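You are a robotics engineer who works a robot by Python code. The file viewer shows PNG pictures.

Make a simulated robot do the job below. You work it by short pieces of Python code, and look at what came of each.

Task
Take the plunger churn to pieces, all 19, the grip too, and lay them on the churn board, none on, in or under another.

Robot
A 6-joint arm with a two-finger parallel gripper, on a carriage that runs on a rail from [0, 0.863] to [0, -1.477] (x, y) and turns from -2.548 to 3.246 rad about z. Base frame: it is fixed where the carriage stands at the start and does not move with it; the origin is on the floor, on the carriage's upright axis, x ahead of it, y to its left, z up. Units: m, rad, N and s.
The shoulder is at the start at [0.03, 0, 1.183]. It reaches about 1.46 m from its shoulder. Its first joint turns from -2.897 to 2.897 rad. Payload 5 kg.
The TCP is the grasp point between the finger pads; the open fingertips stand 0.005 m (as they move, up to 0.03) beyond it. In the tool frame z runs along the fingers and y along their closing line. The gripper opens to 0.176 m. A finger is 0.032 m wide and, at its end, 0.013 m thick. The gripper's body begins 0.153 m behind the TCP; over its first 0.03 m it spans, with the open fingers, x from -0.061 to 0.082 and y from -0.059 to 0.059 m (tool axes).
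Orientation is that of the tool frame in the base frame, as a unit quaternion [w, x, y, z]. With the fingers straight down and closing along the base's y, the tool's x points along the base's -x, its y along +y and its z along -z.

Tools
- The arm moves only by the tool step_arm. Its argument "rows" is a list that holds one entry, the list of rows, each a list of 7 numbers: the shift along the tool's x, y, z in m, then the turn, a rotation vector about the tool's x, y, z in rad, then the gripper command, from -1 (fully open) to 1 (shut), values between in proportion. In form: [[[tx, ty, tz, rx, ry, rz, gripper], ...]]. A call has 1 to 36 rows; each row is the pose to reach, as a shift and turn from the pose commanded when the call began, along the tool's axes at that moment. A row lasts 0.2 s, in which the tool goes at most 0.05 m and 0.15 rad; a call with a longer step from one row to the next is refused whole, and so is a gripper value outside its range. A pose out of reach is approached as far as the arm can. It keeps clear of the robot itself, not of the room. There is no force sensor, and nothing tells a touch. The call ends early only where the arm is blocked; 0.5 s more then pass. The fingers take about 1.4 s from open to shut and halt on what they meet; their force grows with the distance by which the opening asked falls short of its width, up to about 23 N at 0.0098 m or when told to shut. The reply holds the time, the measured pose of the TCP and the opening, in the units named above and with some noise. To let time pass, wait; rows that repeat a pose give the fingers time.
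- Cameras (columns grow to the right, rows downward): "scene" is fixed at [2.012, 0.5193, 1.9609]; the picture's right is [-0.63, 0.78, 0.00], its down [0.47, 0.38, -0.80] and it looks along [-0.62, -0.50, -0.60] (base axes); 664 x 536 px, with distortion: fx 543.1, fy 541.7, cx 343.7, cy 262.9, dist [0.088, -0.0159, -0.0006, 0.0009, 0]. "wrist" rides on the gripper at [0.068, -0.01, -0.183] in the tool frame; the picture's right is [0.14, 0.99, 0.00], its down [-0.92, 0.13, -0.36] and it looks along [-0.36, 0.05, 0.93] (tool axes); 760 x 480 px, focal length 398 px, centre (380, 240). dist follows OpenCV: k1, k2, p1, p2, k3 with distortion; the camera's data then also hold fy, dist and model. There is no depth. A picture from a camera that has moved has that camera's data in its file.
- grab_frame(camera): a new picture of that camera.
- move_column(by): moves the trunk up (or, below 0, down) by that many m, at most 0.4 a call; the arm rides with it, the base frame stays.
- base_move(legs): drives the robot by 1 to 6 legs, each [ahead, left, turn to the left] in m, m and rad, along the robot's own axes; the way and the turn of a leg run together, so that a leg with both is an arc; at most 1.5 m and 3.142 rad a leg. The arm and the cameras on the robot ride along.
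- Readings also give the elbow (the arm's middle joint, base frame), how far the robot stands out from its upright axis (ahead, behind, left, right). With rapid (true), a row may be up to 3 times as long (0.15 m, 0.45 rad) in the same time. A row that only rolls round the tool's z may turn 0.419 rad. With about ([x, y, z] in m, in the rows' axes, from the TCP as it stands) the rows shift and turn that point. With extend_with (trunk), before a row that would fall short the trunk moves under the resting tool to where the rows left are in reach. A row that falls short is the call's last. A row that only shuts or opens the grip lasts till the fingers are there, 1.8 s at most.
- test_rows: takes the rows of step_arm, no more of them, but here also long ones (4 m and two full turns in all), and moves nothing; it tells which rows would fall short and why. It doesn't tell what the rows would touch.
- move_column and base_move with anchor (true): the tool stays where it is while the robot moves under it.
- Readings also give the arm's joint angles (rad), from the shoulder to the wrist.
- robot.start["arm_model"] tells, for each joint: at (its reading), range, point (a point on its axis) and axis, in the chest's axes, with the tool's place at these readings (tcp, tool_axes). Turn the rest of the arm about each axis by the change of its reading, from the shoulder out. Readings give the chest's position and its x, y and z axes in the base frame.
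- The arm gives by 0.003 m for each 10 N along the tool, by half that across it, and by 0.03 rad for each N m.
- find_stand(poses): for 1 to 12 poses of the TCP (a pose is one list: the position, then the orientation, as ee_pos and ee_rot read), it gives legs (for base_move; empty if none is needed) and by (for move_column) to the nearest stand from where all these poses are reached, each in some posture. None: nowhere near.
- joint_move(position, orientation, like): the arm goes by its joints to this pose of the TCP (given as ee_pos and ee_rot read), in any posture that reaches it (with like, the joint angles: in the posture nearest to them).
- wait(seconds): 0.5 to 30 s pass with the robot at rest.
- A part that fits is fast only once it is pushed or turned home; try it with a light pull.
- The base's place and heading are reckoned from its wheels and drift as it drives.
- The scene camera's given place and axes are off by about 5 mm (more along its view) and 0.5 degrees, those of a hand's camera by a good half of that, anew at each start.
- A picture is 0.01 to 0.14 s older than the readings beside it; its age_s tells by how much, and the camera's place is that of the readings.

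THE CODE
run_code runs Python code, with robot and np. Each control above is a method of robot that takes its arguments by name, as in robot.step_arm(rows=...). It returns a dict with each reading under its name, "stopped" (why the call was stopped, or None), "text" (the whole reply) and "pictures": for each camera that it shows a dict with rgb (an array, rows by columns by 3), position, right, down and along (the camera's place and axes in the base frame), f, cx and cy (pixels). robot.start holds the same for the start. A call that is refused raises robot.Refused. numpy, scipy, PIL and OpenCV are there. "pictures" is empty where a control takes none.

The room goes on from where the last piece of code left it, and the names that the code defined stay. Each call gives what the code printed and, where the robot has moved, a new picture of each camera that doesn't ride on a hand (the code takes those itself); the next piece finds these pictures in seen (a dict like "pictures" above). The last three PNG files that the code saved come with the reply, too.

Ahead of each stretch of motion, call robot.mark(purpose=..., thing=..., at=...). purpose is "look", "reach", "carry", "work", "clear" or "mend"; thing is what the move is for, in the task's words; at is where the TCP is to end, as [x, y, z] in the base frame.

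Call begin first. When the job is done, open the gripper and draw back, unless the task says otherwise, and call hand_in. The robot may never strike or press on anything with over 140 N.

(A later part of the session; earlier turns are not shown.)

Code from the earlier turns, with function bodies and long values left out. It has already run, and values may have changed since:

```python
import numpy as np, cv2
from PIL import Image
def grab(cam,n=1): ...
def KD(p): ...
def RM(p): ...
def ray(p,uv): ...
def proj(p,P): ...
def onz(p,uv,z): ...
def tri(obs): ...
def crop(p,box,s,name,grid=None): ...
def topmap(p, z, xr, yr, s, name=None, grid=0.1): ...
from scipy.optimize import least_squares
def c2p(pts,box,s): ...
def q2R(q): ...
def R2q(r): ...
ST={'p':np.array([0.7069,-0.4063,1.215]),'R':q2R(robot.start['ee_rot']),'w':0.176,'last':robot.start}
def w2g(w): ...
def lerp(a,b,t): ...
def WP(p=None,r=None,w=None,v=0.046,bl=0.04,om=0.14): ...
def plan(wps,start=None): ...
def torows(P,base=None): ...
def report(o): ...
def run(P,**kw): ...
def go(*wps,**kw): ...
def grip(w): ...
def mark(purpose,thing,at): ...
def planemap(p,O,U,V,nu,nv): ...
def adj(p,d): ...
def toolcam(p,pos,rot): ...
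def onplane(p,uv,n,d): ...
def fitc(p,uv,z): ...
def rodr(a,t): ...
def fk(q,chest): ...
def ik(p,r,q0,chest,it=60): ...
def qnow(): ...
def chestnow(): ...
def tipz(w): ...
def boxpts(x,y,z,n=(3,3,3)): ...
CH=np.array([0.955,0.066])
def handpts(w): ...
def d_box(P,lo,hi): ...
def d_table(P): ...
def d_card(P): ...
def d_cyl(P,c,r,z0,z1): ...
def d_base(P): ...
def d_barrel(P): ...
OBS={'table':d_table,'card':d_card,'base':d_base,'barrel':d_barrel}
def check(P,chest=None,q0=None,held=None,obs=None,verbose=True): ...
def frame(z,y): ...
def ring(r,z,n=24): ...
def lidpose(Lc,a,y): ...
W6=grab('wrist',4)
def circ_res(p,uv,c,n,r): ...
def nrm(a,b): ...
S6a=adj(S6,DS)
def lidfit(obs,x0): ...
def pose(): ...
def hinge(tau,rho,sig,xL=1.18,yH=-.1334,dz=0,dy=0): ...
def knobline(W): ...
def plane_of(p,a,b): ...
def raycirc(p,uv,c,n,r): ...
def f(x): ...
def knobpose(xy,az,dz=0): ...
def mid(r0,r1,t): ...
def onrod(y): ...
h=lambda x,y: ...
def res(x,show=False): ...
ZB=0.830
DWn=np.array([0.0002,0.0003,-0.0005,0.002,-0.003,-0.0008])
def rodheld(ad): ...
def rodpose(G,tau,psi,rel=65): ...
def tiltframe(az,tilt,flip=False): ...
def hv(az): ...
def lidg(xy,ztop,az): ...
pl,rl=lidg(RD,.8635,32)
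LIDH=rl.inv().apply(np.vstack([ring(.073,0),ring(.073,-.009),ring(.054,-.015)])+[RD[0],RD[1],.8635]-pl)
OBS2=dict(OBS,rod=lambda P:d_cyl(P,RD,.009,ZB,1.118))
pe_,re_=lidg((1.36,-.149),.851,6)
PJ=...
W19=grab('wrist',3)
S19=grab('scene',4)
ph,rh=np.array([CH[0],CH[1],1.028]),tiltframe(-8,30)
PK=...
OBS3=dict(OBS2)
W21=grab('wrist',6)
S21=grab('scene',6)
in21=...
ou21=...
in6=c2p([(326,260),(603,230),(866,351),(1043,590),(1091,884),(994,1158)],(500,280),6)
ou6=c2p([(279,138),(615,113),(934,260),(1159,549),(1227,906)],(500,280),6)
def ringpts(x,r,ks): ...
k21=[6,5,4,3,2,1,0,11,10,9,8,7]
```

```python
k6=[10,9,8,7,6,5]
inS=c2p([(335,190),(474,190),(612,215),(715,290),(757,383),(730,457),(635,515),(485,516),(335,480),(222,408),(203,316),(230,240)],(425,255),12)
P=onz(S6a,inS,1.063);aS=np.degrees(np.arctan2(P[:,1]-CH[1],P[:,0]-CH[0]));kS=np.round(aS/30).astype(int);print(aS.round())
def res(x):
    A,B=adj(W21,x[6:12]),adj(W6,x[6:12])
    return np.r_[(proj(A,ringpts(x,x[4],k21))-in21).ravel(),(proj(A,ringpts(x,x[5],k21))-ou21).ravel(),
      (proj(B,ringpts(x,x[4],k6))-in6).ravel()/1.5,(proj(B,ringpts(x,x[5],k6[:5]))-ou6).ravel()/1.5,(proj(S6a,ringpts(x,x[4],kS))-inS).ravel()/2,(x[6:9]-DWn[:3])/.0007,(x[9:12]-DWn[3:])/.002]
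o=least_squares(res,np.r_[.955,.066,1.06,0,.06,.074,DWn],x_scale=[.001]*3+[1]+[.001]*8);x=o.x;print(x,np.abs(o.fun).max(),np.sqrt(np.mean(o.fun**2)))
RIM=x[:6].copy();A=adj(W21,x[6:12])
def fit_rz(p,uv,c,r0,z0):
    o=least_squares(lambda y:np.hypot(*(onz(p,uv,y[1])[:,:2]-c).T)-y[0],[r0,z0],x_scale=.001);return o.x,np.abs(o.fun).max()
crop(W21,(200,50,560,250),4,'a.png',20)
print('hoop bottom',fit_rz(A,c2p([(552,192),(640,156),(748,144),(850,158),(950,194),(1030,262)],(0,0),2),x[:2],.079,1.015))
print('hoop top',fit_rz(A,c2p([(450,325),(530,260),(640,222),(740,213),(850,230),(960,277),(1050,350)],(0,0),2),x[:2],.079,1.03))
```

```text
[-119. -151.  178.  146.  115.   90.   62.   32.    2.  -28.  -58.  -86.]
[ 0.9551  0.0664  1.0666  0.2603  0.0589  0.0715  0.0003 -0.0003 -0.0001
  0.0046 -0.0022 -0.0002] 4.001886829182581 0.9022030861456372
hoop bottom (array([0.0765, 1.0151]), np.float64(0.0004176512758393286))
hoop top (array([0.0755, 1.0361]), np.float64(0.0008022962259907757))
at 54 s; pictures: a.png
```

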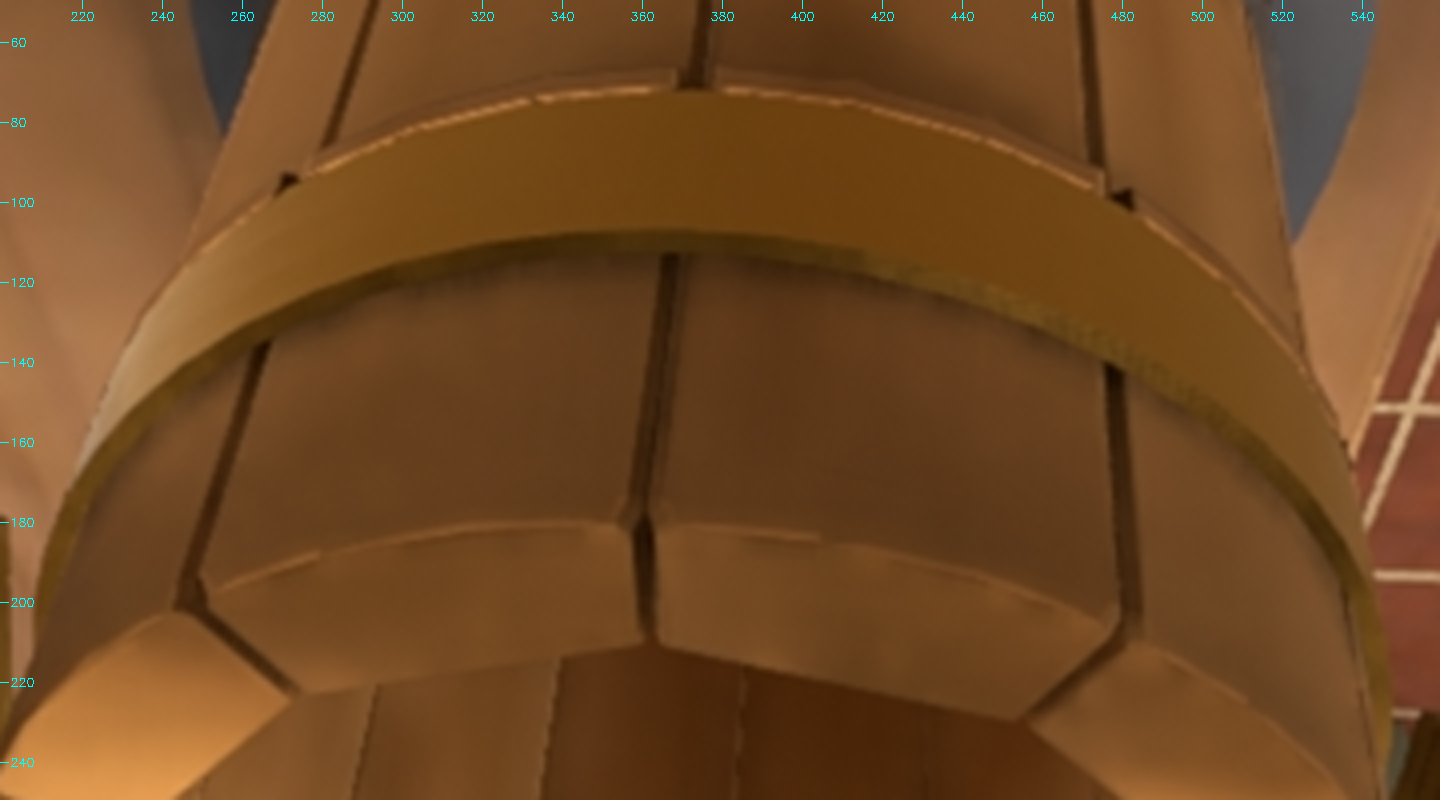

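```python
CH=RIM[:2].copy(); ZT=RIM[2]
ph=np.array([CH[0]+.003,CH[1]-.001,1.0365])
mark('reach','the upper hoop',ph)
go(WP(ph,w=.168,v=.012)); grip(0)
mark('work','the upper hoop',ph+[0,0,.018])
go(WP(ph+[0,0,.018],v=.006))
W22=grab('wrist',3);S22=grab('scene',6)
crop(W22,(0,0,760,480),2,'w.png',40)
crop(S22,(405,235,525,380),7,'b.png',20)
```

```text
t 54.7 pos [0.9596, 0.0658, 1.0366] err [0.0015 0.0004 0.0001] roterr [0.0021 0.0043 0.0013] w 0.168 q [-0.117, 0.674, 0.0, 1.792, -0.646, 0.211, 0.859] trunk [-0.15, 0.2] stopped None
t 55.7 pos [0.959, 0.0662, 1.0364] err [ 0.0009  0.0008 -0.0001] roterr [0.0021 0.0043 0.0013] w 0.1565 q [-0.117, 0.672, 0.0, 1.792, -0.646, 0.211, 0.859] trunk [-0.15, 0.2] stopped None
t 56.9 pos [0.9587, 0.0657, 1.0531] err [ 0.0006  0.0003 -0.0014] roterr [0.0021 0.0043 0.0013] w 0.1565 q [-0.115, 0.653, 0.0, 1.784, -0.574, 0.236, 0.784] trunk [-0.15, 0.2] stopped None
at 57 s; pictures: scene, w.png, b.png
```

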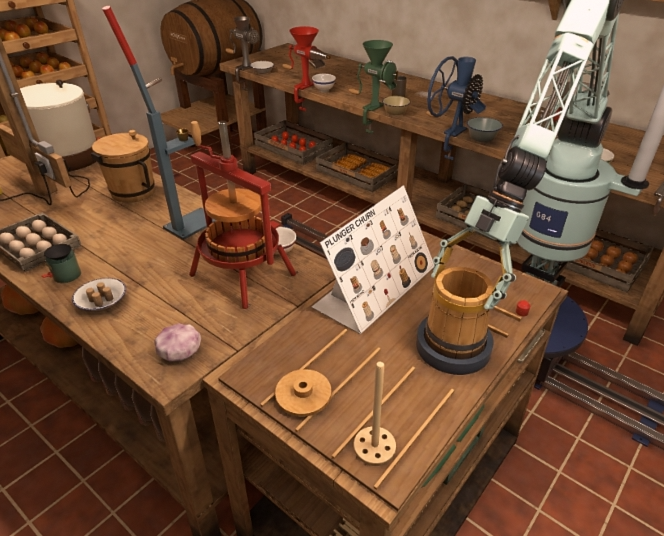

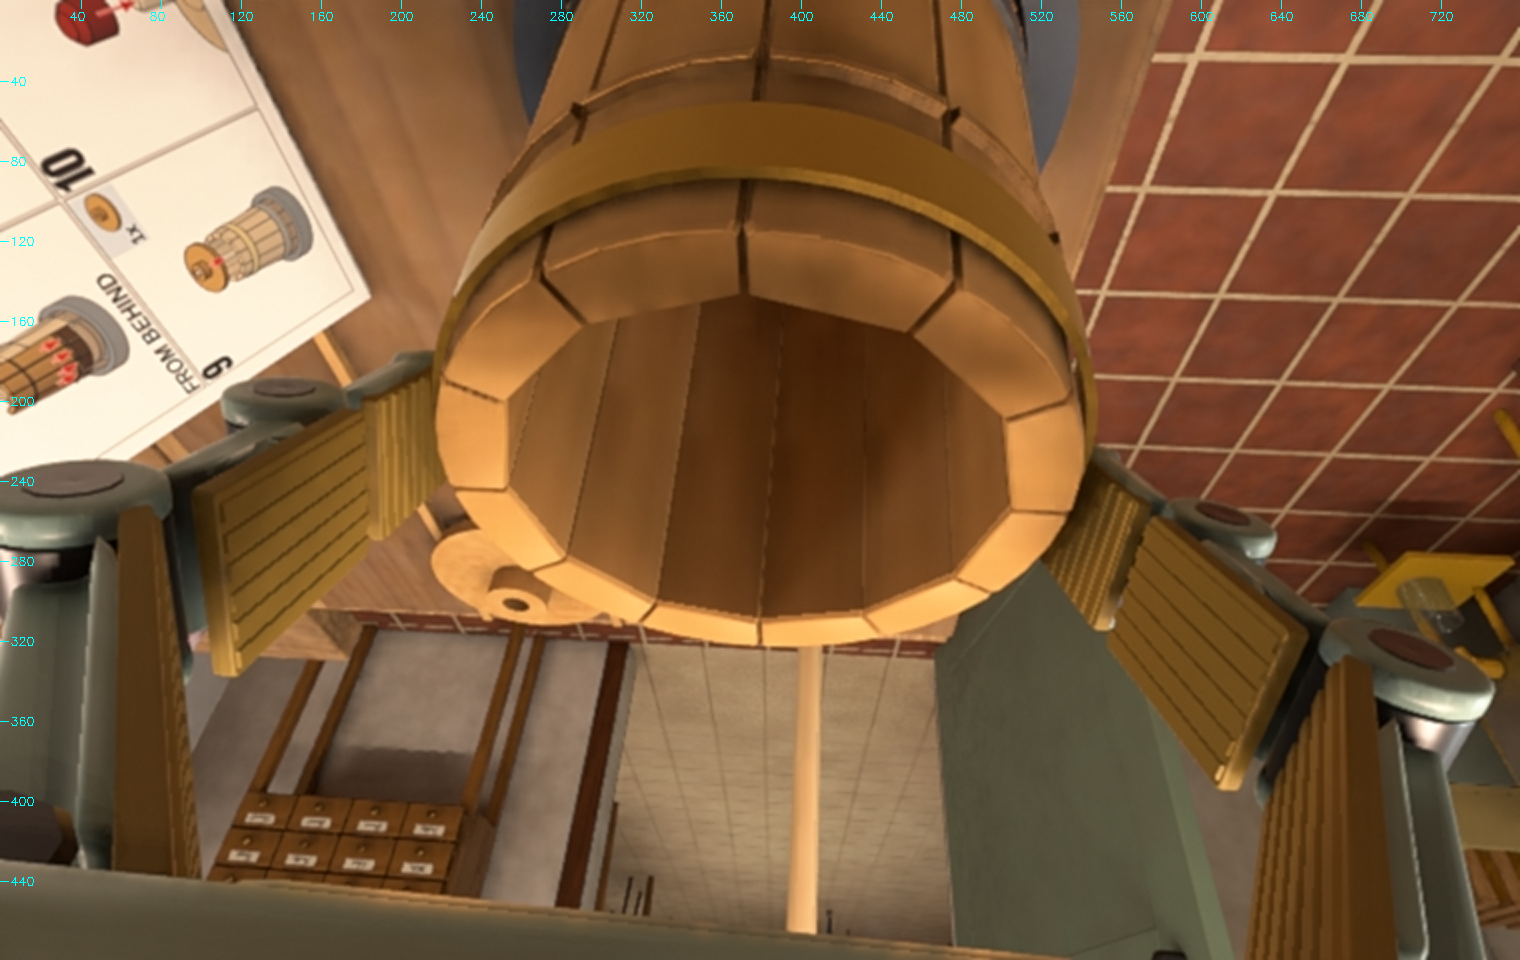

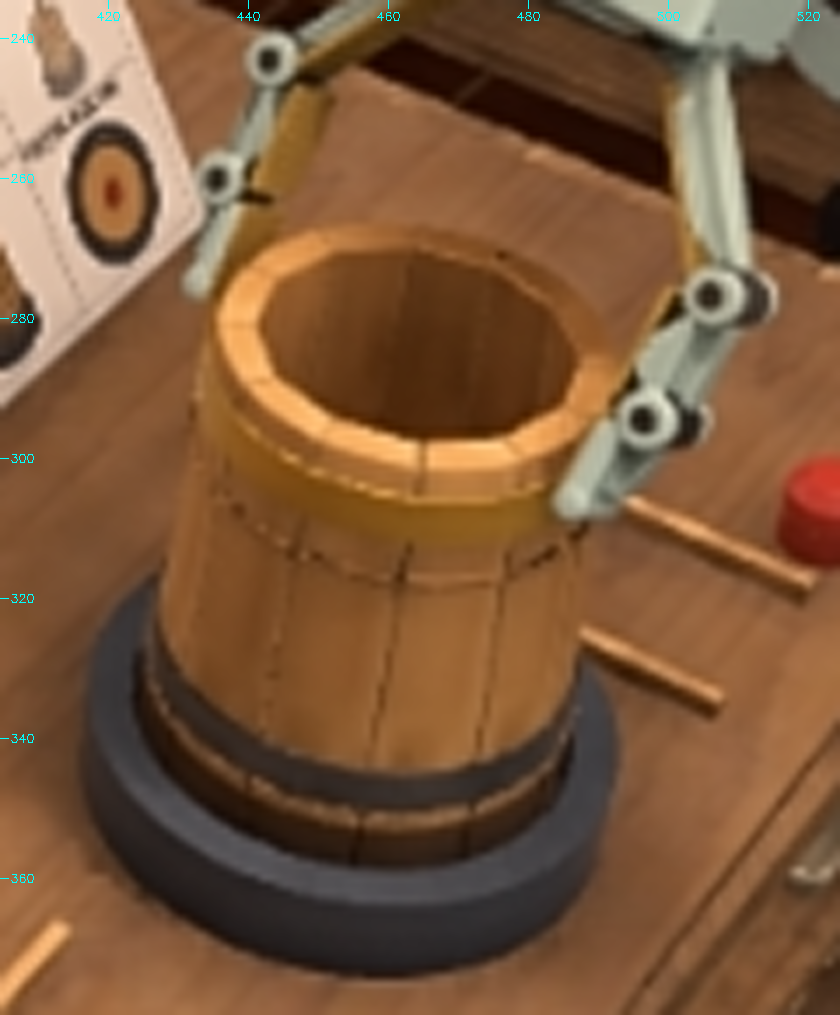

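```python
pu,ru=np.array([1.192,-.149,.858]),tiltframe(-16,30)
HU=rh.inv().apply(np.vstack([ring(.079,1.015),ring(.079,1.036)])+[CH[0],CH[1],0]-ph)
PL=plan([WP(ph+[0,0,.085],v=.025,bl=.018),WP([1.15,-.11,1.11],ru,bl=.06),WP(pu+[0,0,.05],bl=.03),WP(pu,v=.014)])
OBS3['lid']=lambda P:d_cyl(P,(1.36,-.148),.073,ZB,.855)
Q,m,e=check(PL,held=HU,obs=OBS3)
mark('carry','the upper hoop',pu)
run(PL)
W23=grab('wrist',3);S23=grab('scene',6)
crop(W23,(0,0,760,480),2,'w.png',40)
crop(S23,(250,200,550,490),4,'b.png',20)
```

```text
rows 17 ikerr 0.0000 min elbow 1.09 limit margin [2.75 0.91 0.78 2.29 1.45 2.22] max dq [0.03 0.06 0.11 0.07 0.05 0.07] min|q5| 0.24 qend [ 0.1   1.15  1.09 -0.23  0.39  0.37]
  close: {'fing-table': (-0.005, 16), 'fing-barrel': (-0.032, 0), 'held-table': (0.006, 16), 'held-card': (0.027, 16), 'held-barrel': (0.003, 0), 'held-lid': (0.02, 15)}
t 60.8 pos [1.1927, -0.1495, 0.8594] err [ 0.0007 -0.0005  0.0014] roterr [ 0.0011 -0.0013  0.0034] w 0.1565 q [0.105, 1.152, 0.0, 1.093, -0.222, 0.389, 0.354] trunk [-0.15, 0.2] stopped None
at 61 s; pictures: scene, w.png, b.png
```

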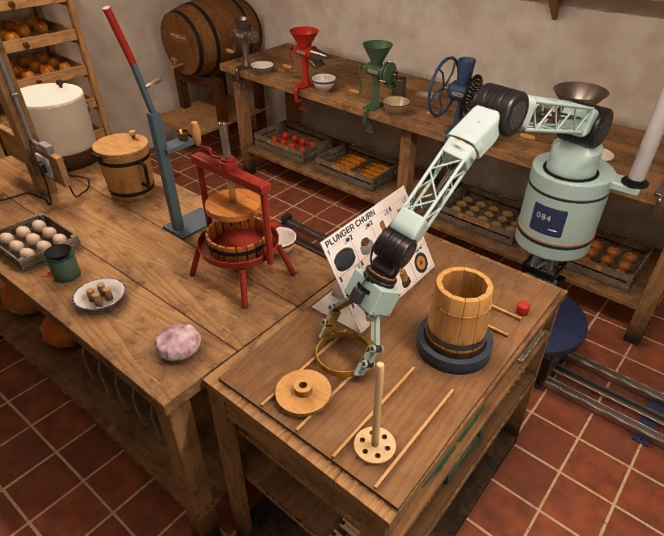

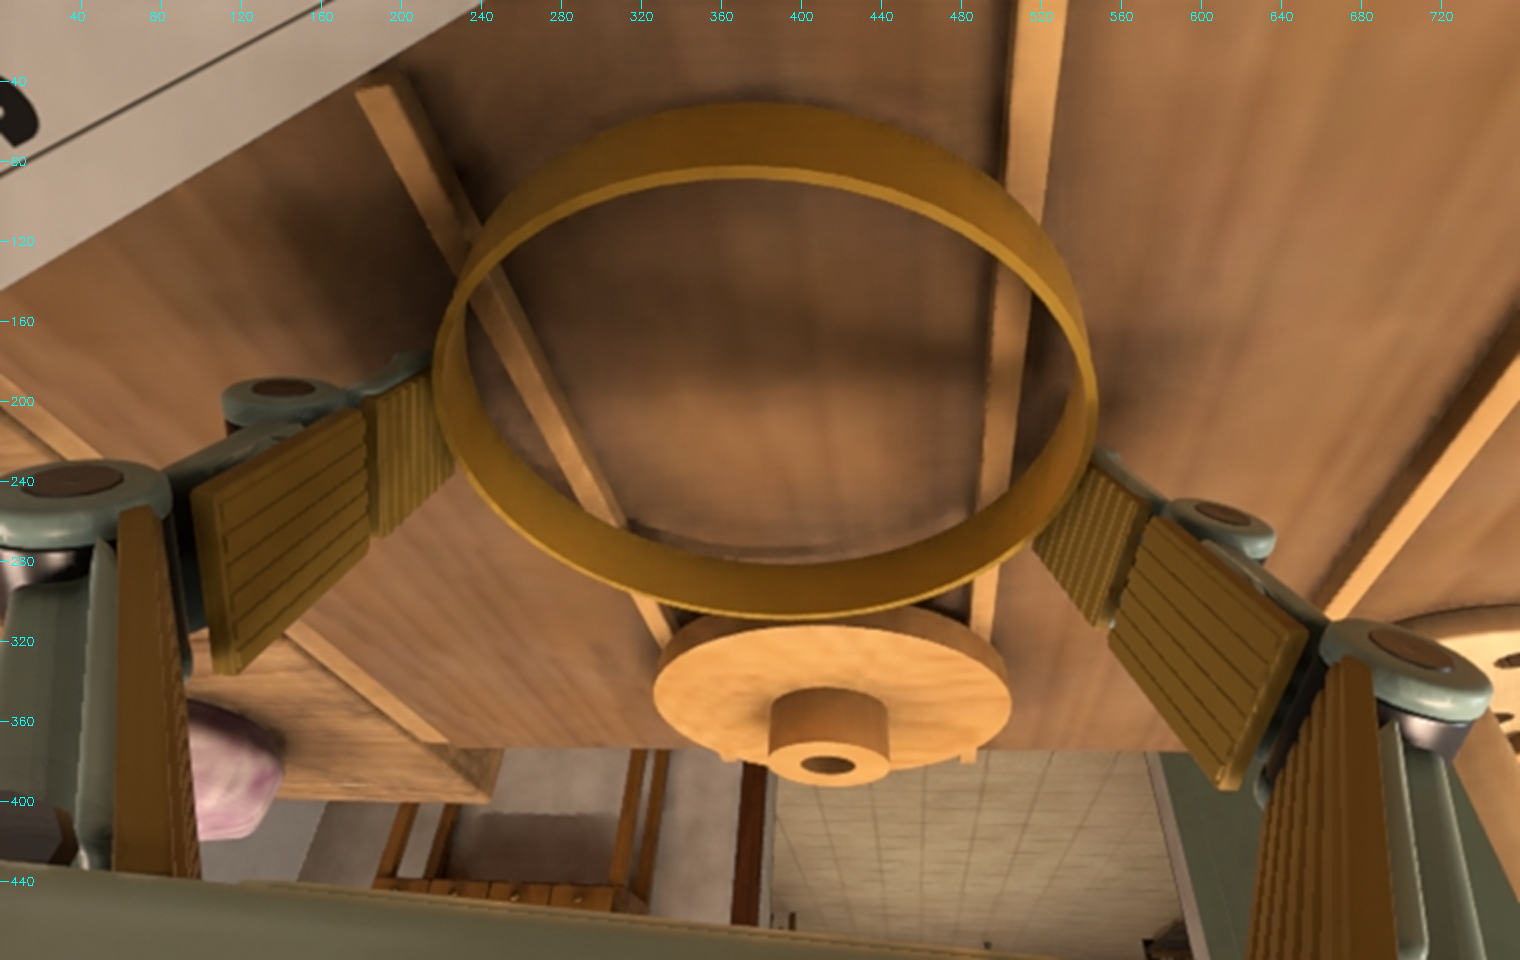

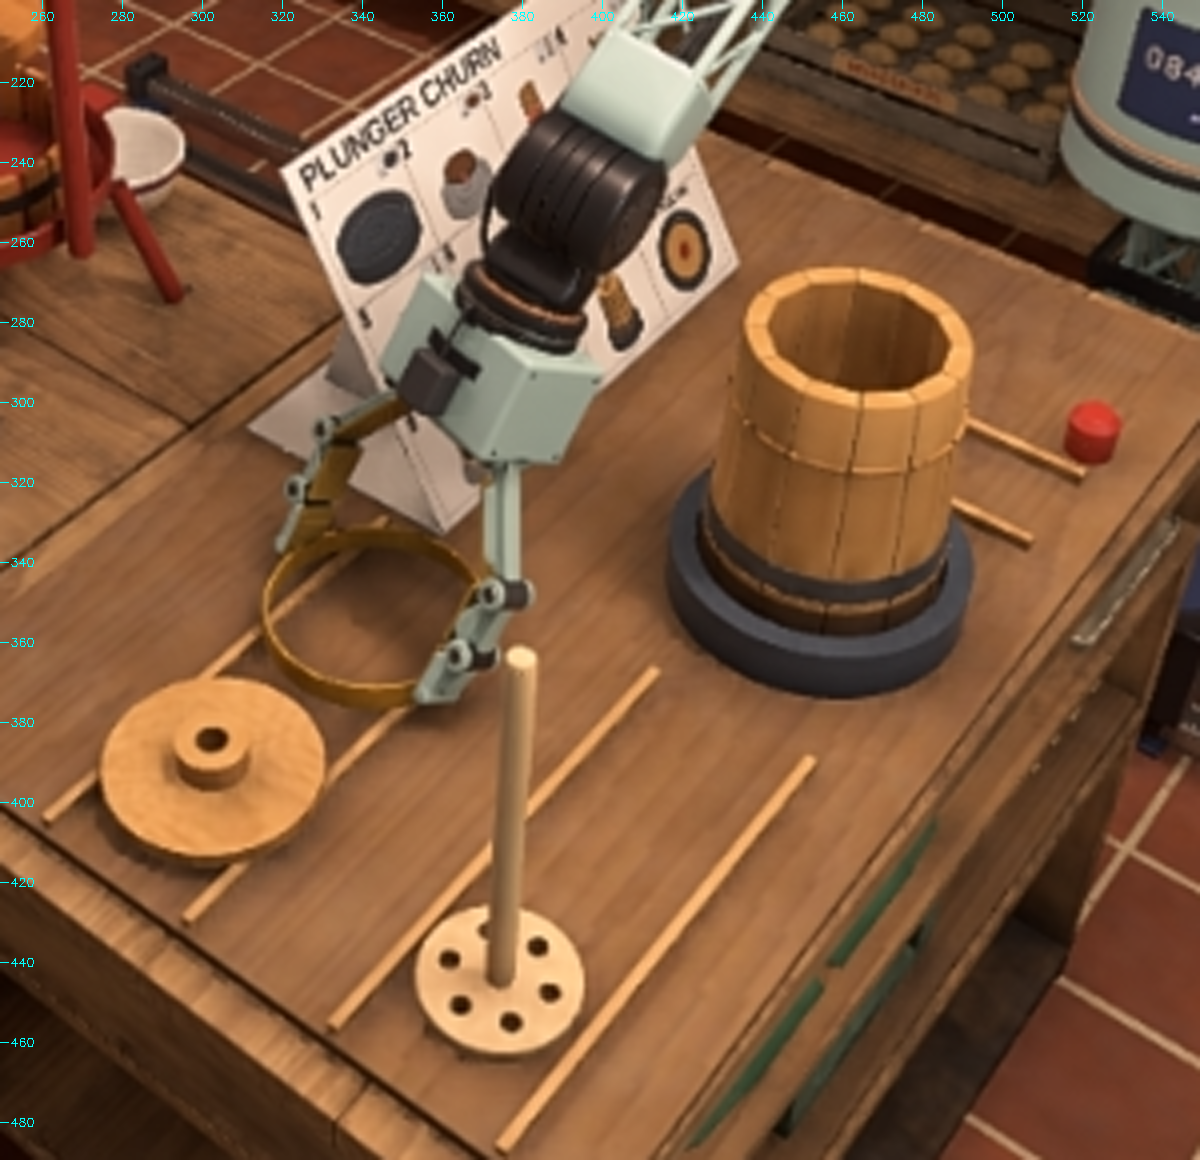

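```python
mark('clear','the upper hoop',ST['p']+[0,0,.06])
grip(.176)
AZL=-60; rL=tiltframe(AZL,60); pL=np.r_[CH,.921]+.006*hv(AZL)
def d_barrel(P): return d_cyl(P,CH,np.interp(P[:,2],[.86,.9,1.0,1.015,1.02,1.067],[.086,.0855,.078,.08,.076,.073]),ZB,1.067)
OBS3['barrel']=d_barrel; OBS['barrel']=d_barrel
PM=plan([WP(ST['p']+[0,0,.07],bl=.04,v=.04),WP([1.10,-.05,1.13],mid(ST['R'],rL,.45),bl=.07),WP(pL+[0,0,.215],rL,bl=.035),WP(pL+[0,0,.04],v=.035)])
Q,m,e=check(PM,obs=OBS3)
pL2=np.array([1.205,.089,.858])+.006*hv(AZL)
check(plan([WP(pL),WP(pL+[0,0,.2],bl=.01),WP(pL2+[0,0,.26],bl=.03),WP(pL2)],PM[-1]),q0=Q[-1],obs=OBS3)
ok=e<1e-3 and min(v[0] for v in m.values())>.003 
if ok:
    mark('reach','the lower hoop',pL)
    run(PM)
    W24=grab('wrist',8);S24=grab('scene',6)
    crop(W24,(0,0,760,480),2,'w.png',40)
    crop(S24,(250,200,550,490),4,'b.png',20)
```

```text
t 61.5 pos [1.1927, -0.1491, 0.8581] err [ 0.0007 -0.0001  0.0001] roterr [0.0002 0.0028 0.0009] w 0.1759 q [0.103, 1.154, 0.0, 1.093, -0.229, 0.389, 0.365] trunk [-0.15, 0.2] stopped None
rows 17 ikerr 0.0000 min elbow 1.09 limit margin [2.49 0.91 0.94 1.46 0.92 0.48] max dq [0.07 0.06 0.08 0.2  0.13 0.26] min|q5| 0.39 qend [-0.38  0.98  1.62 -1.4   1.05  2.52]
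  close: {'fing-table': (0.037, 0), 'fing-card': (0.006, 0), 'fing-barrel': (0.006, 16), 'body-barrel': (0.029, 16)}
rows 17 ikerr 0.0000 min elbow 0.60 limit margin [2.49 0.59 0.56 1.45 0.77 0.46] max dq [0.01 0.11 0.21 0.04 0.04 0.11] min|q5| 1.05 qend [-0.31  1.47  0.6  -1.17  1.16  1.92]
  close: {'fing-table': (0.012, 16), 'fing-base': (0.017, 16), 'fing-barrel': (0.004, 0), 'body-table': (0.034, 16), 'body-barrel': (0.022, 0)}
t 65.4 pos [0.9578, 0.0615, 0.9615] err [-0.0003  0.0003  0.0005] roterr [-0.0052 -0.003   0.006 ] w 0.1759 q [-0.377, 0.979, 0.0, 1.627, -1.407, 1.056, 2.524] trunk [-0.15, 0.2] stopped None
at 65 s; pictures: scene, w.png, b.png
```

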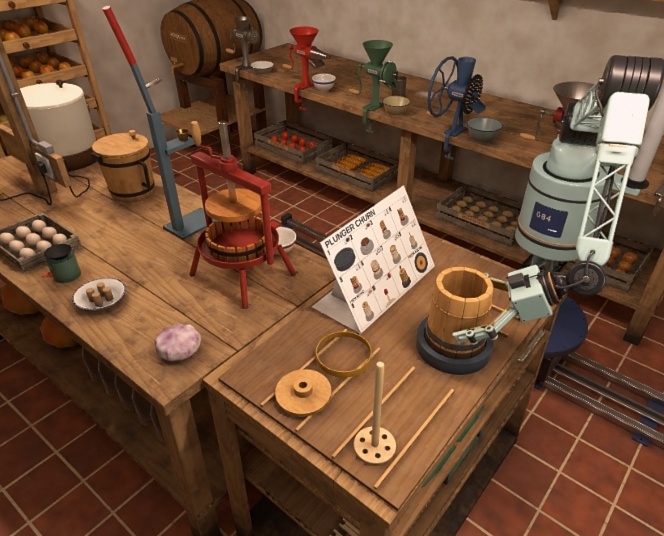

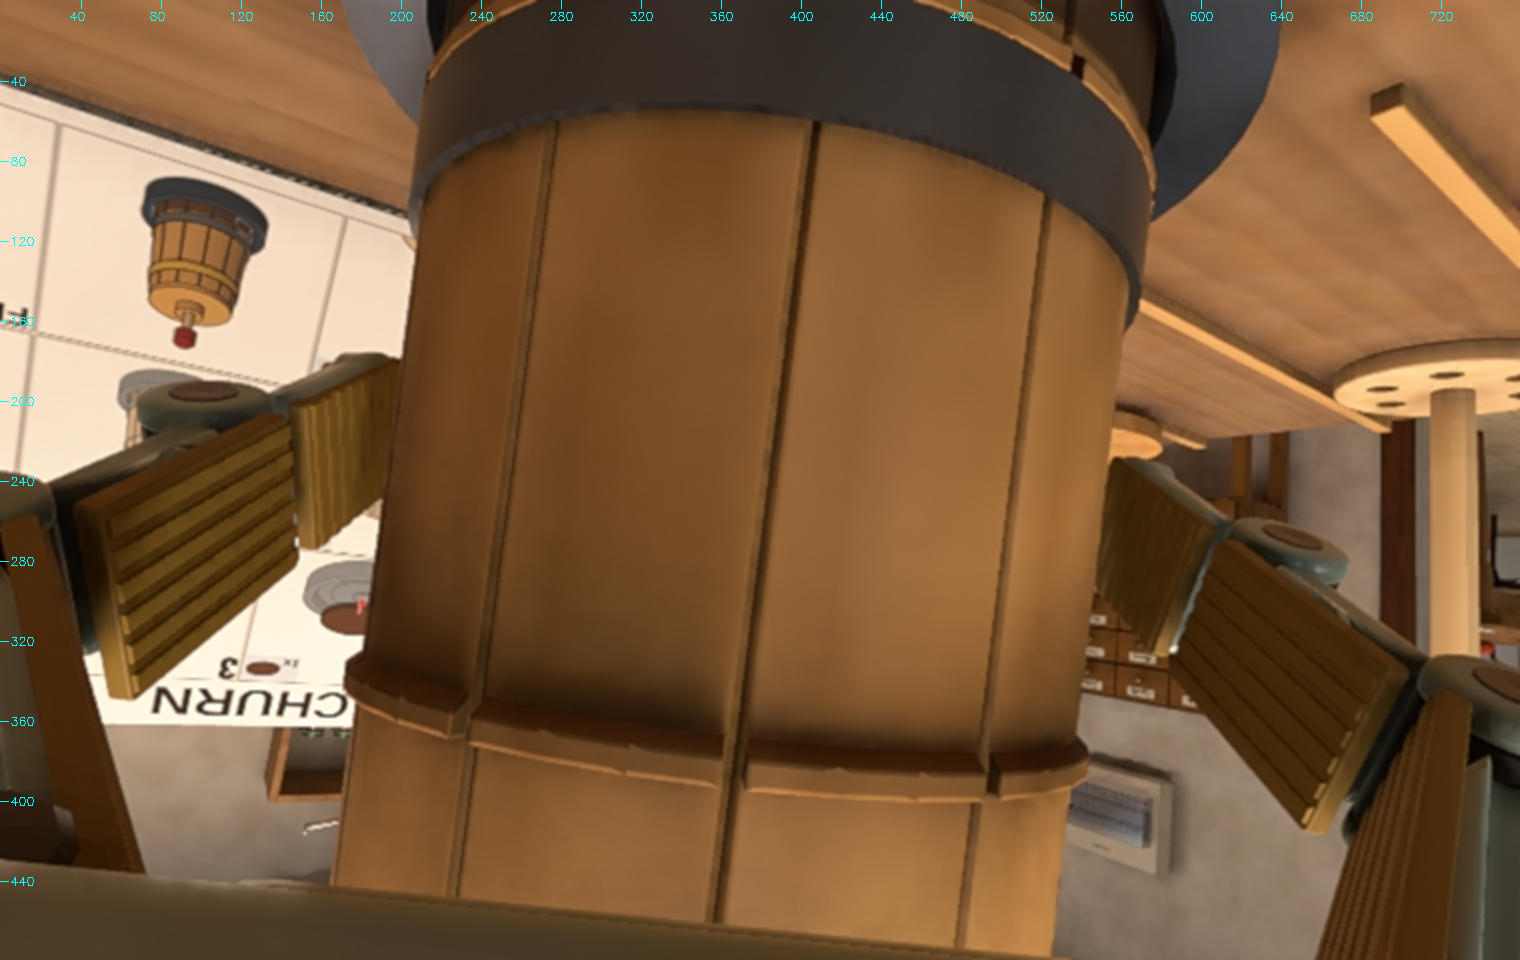

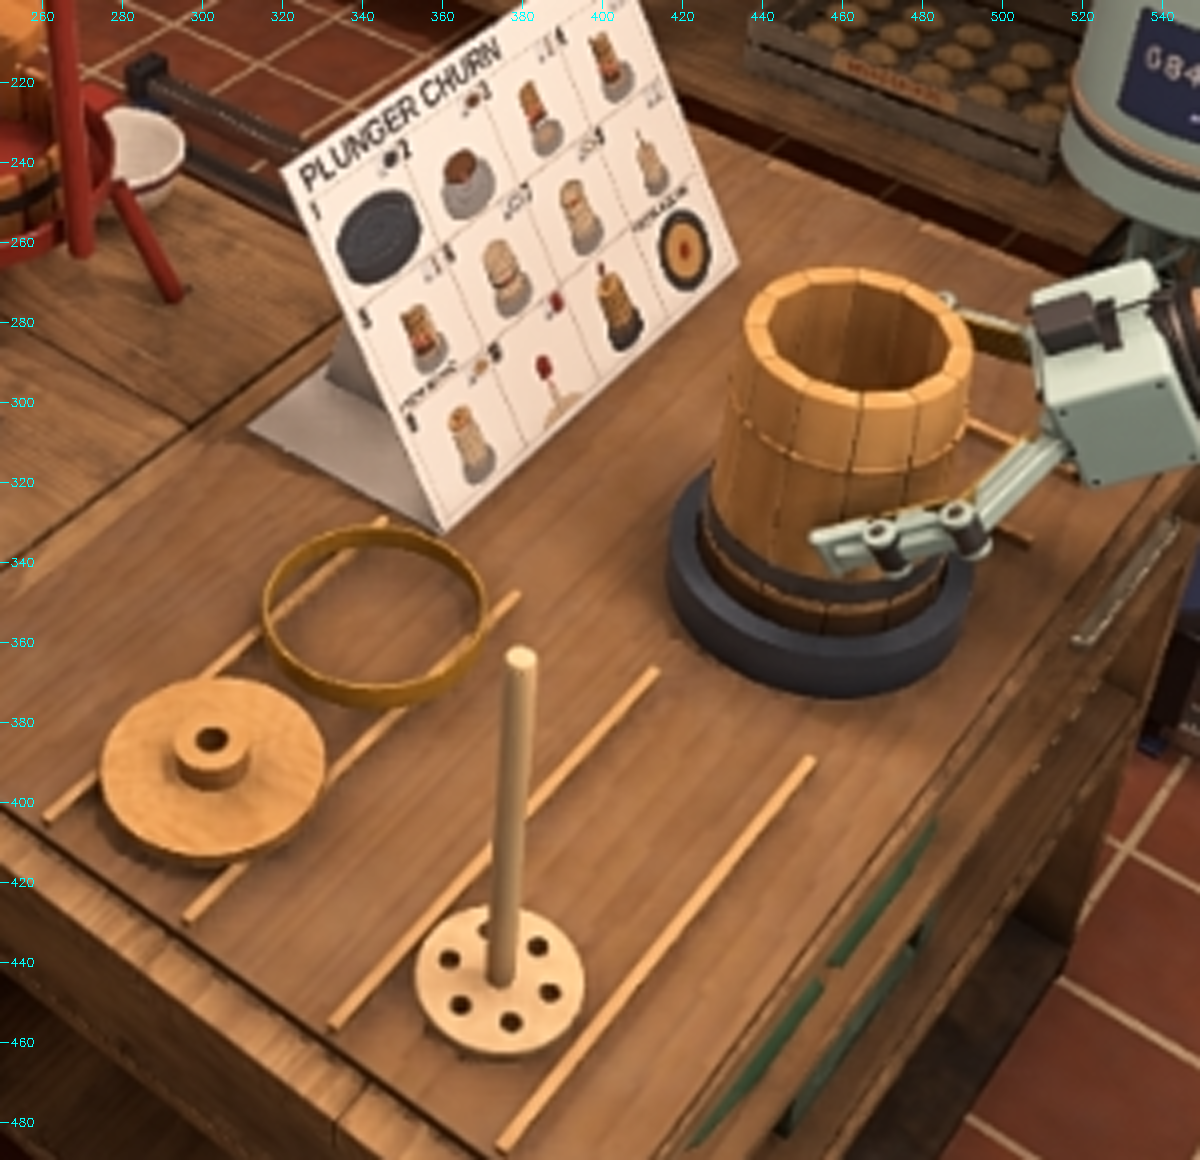

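```python
DWn=np.array([0.0003,0.0,-0.0003,0.0035,-0.0025,-0.0005])
A=adj(W24,DWn);h2=lambda L:c2p(L,(0,0),2)
J={150:h2([(557,122),(517,410),(477,700)]),120:h2([(817,124),(776,430),(737,735)]),90:h2([(1046,197),(1016,470),(987,755)])}
sil=h2([(420,215),(363,650),(1128,300),(1078,735)])
def raydist(p,uv,c):
    d=ray(p,uv);o=p['position'];t=((c-o[:2])@d[:,:2].T)/(d[:,:2]**2).sum(1);X=o+d*t[:,None];return np.hypot(*(X[:,:2]-c).T),X[:,2]
def f(x):
    c=x[:2];out=[]
    for th,uv in J.items():
        t=np.radians(th+.26);n=np.array([-np.sin(t),np.cos(t),0]);zz=np.linspace(.9,1.03,400);rr=x[2]-.001-x[3]*(zz-.96)
        U=proj(A,np.c_[c[0]+rr*np.cos(t),c[1]+rr*np.sin(t),zz]);out.append(np.interp(uv[:,1],U[:,1],U[:,0])-uv[:,0])
    r,z=raydist(A,sil,c);out.append((r-(x[2]-x[3]*(z-.96)))*2000)
    out.append([((c-CH)@hv(AZL)[:2])/.001])
    return np.concatenate(out)
o=least_squares(f,[*CH,.078,.04],x_scale=[.001]*3+[.01]);print(o.x,o.fun.round(1));c=o.x[:2]
pe,Re=pose();print('centre in tool y',Re.inv().apply(np.r_[c,pe[2]]-pe))
print('rib sil',raydist(A,h2([(346,672),(1089,760)]),c));print('hoop sil',raydist(A,h2([(411,200),(425,90),(1141,290),(1152,195)]),c));print('ledge sil',raydist(A,h2([(426,76),(1157,180)]),c))
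print('above rib',raydist(A,h2([(355,710),(335,880),(1068,800),(1052,950)]),c))
print('hoop top',fit_rz(A,h2([(415,190),(470,140),(560,111),(690,102),(820,114),(950,143),(1050,187),(1125,255)]),c,.084,.92))
print('hoop bot',fit_rz(A,h2([(430,82),(490,28),(535,3),(915,2),(1010,38),(1075,76),(1140,155)]),c,.084,.90))
print('rib top',fit_rz(A,h2([(350,697),(450,737),(470,743),(620,773),(718,787),(748,791),(920,801),(985,799),(1000,797),(1085,776)]),c,.08,1.015))
crop(W24,(160,0,600,240),3,'a.png',20);crop(W24,(160,300,600,430),3,'b.png',20)
```

```text
[0.9539 0.0657 0.0786 0.0454] [-0.1  0.6  1.2 -1.8  0.1  1.1 -0.3 -0.3 -1.5 -0.2 -1.7 -0.9 -2.4  0. ]
centre in tool y [ 0.0028 -0.0012 -0.0049]
rib sil (array([0.0776, 0.0772]), array([1.0158, 1.0158]))
hoop sil (array([0.0821, 0.0835, 0.0821, 0.0832]), array([0.9234, 0.9002, 0.9228, 0.9026]))
ledge sil (array([0.0838, 0.084 ]), array([0.8973, 0.8996]))
above rib (array([0.0748, 0.0728, 0.0739, 0.0727]), array([1.0228, 1.0535, 1.024 , 1.0514]))
hoop top (array([0.0817, 0.9236]), np.float64(0.0004981996992378807))
hoop bot (array([0.0832, 0.904 ]), np.float64(0.0003773559543819721))
rib top (array([0.0767, 1.0184]), np.float64(0.0007804597297412091))
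at 65 s; pictures: a.png, b.png
```

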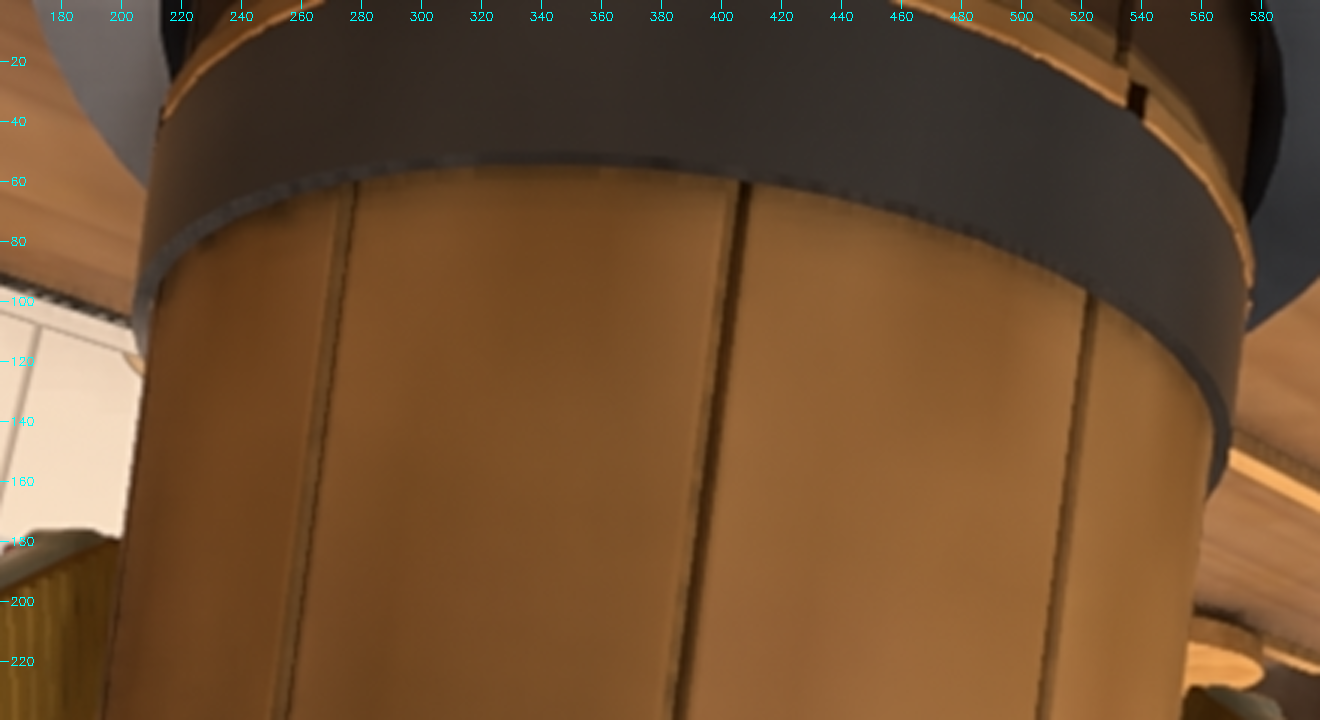

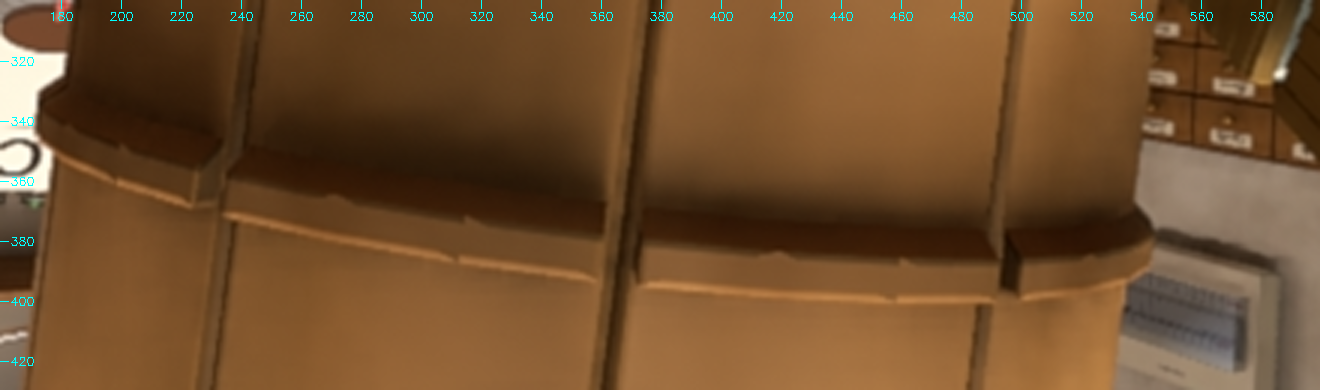

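```python
yL=rL.apply([0,1,0]); pL=np.r_[CH,.9245]+.0065*hv(AZL)-.0011*yL
mark('reach','the lower hoop',pL)
go(WP(pL,v=.014))
W25=grab('wrist',3)
grip(0); ref=pose()
W26=grab('wrist',4)
mark('work','the lower hoop',pL+[0,0,.02])
go(WP(pL+[0,0,.02],v=.006))
W27=grab('wrist',4);S27=grab('scene',6)
Image.fromarray(np.vstack([W26['rgb'],W27['rgb']])).resize((1140,1440),Image.BICUBIC).save('w.png')
crop(S27,(405,235,525,380),7,'b.png',20)
```

```text
t 66.7 pos [0.958, 0.0599, 0.9241] err [ 0.0006 -0.0003 -0.0004] roterr [-0.0035 -0.002   0.004 ] w 0.1759 q [-0.377, 1.025, 0.0, 1.618, -1.426, 1.049, 2.566] trunk [-0.15, 0.2] stopped None
t 67.6 pos [0.9577, 0.0596, 0.9243] err [ 0.0003 -0.0006 -0.0002] roterr [-0.0061 -0.0016 -0.0001] w 0.167 q [-0.377, 1.025, 0.0, 1.618, -1.424, 1.051, 2.564] trunk [-0.15, 0.2] stopped None
t 69.4 pos [0.9574, 0.0609, 0.9439] err [-0.      0.0007 -0.0006] roterr [ 0.0007  0.0048 -0.001 ] w 0.1539 q [-0.377, 0.998, 0.0, 1.623, -1.407, 1.051, 2.534] trunk [-0.15, 0.2] stopped None
at 72 s; pictures: scene, w.png, b.png
```

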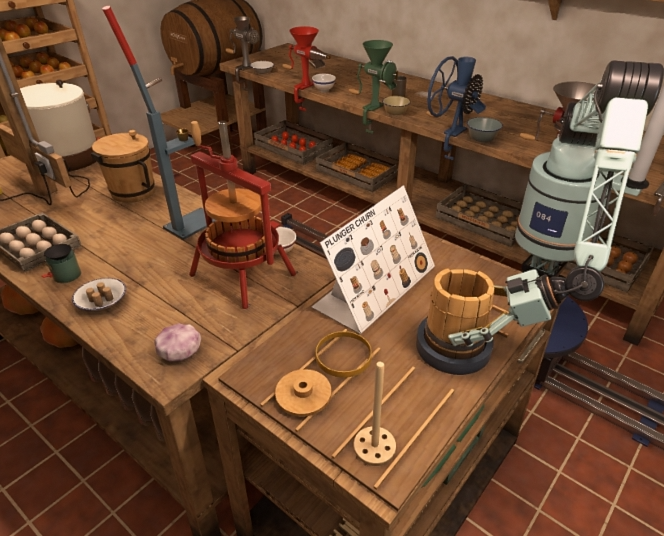

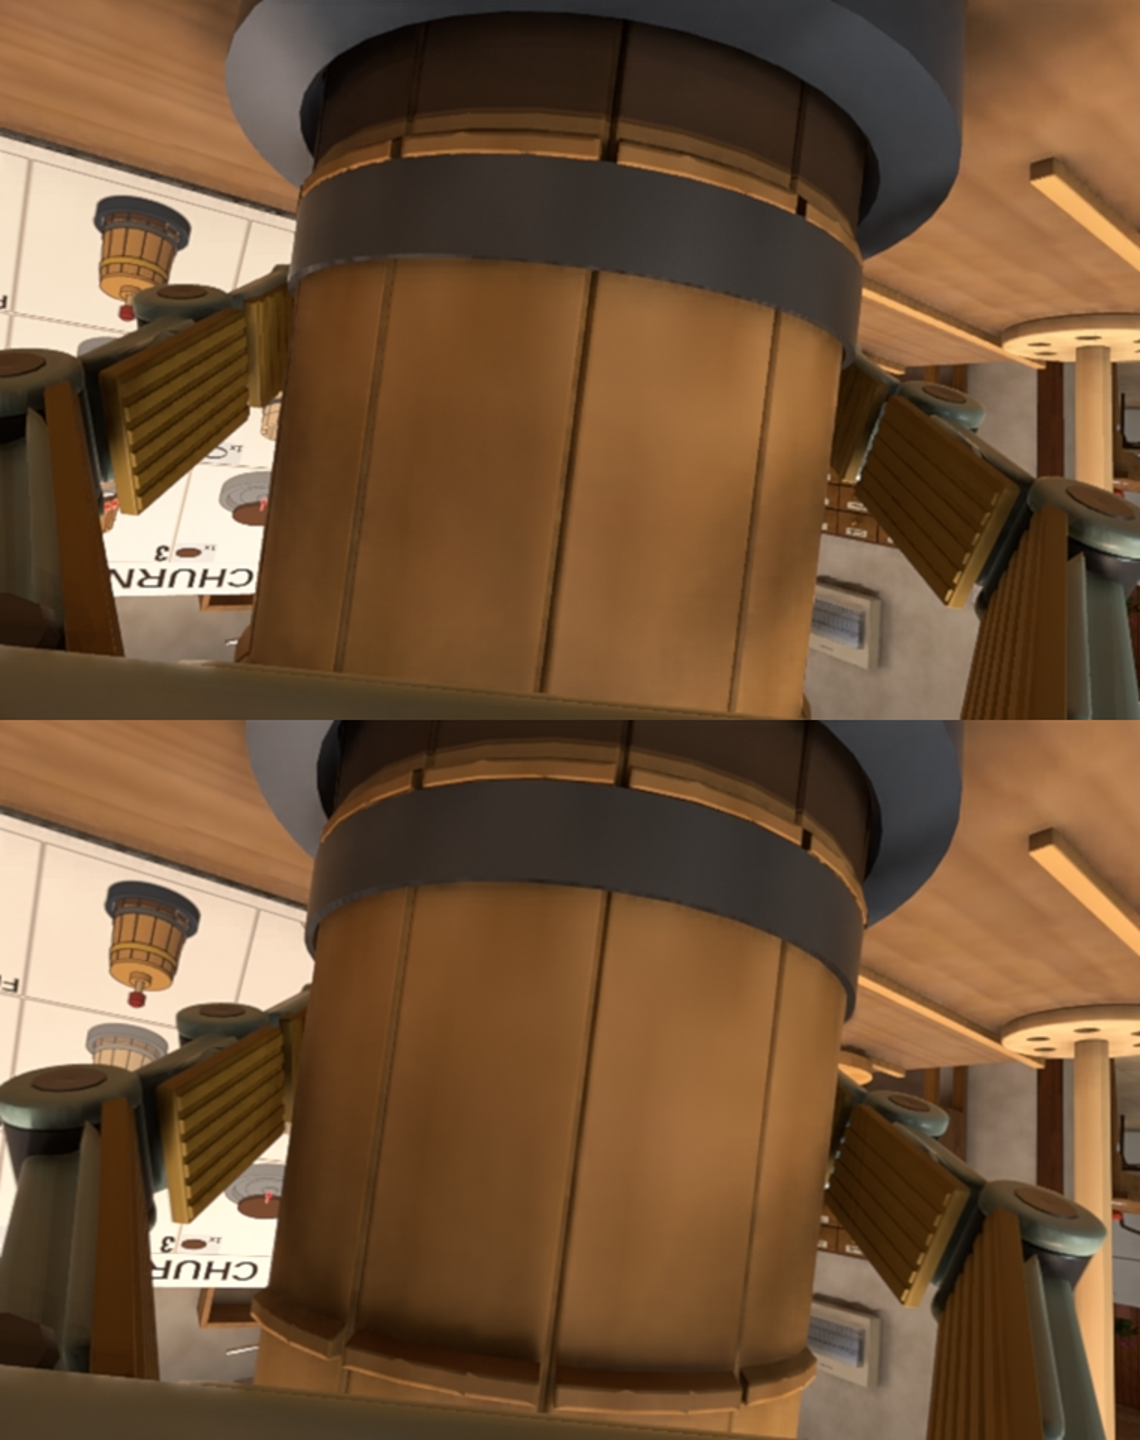

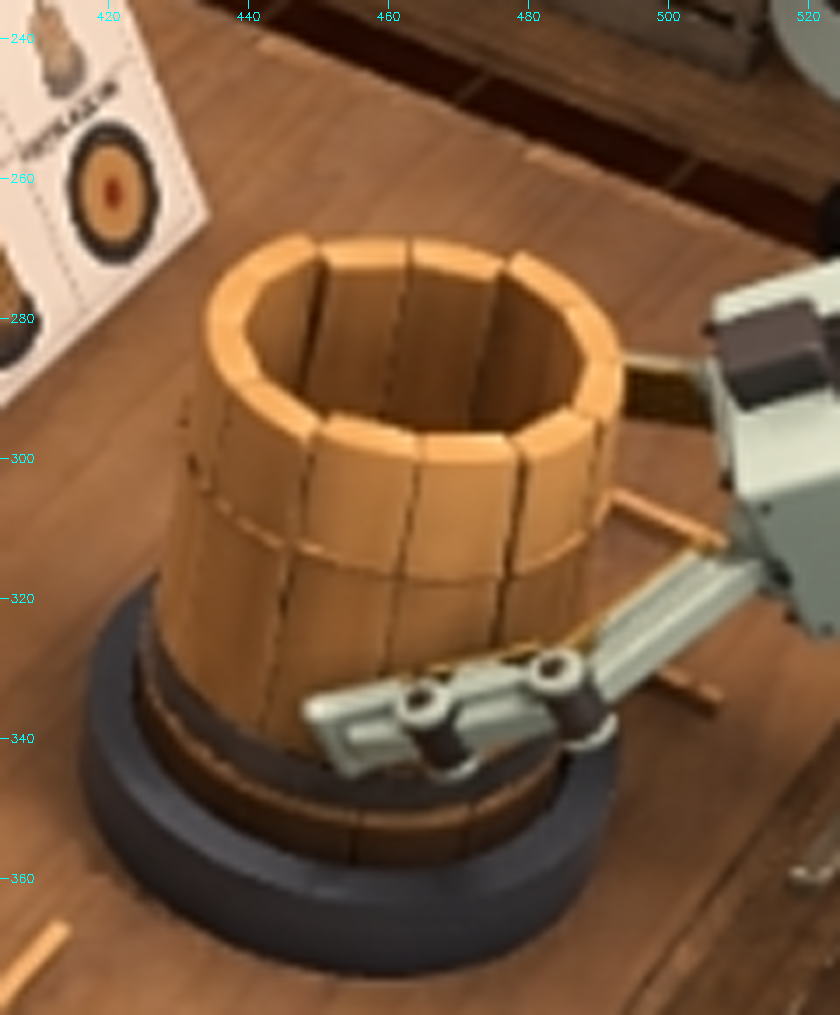

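```python
mark('mend','the lower hoop',ST['p'])
grip(.176)
W28=grab('wrist',6);S28=grab('scene',10)
Image.fromarray(np.vstack([W25['rgb'],W28['rgb']])).resize((1140,1440),Image.BICUBIC).save('w.png')
crop(S28,(405,235,525,380),7,'b.png',20)
A=adj(W26,DWn);pe,Re=ref
im=cv2.resize(W26['rgb'],None,fx=2,fy=2,interpolation=cv2.INTER_CUBIC)
for z,r_,col in((.904,.0845,(255,0,0)),(.9236,.0835,(0,255,0))):
    for u in proj(A,ring(r_,z,120)+[*c,0]): cv2.circle(im,tuple(((u+.5)*2).astype(int)),1,col,-1)
    for s_ in(-1,1): cv2.circle(im,tuple(((proj(A,np.r_[c,z]+s_*r_*yL)[0]+.5)*2).astype(int)),4,col,1)
Image.fromarray(im[100:700,200:1320]).save('a.png')
```

```text
t 73.3 pos [0.9576, 0.0608, 0.9436] err [ 0.0002  0.0006 -0.0009] roterr [ 0.0047 -0.0007 -0.0003] w 0.1759 q [-0.375, 0.997, 0.0, 1.625, -1.412, 1.047, 2.543] trunk [-0.15, 0.2] stopped None
at 73 s; pictures: scene, w.png, b.png, a.png
```

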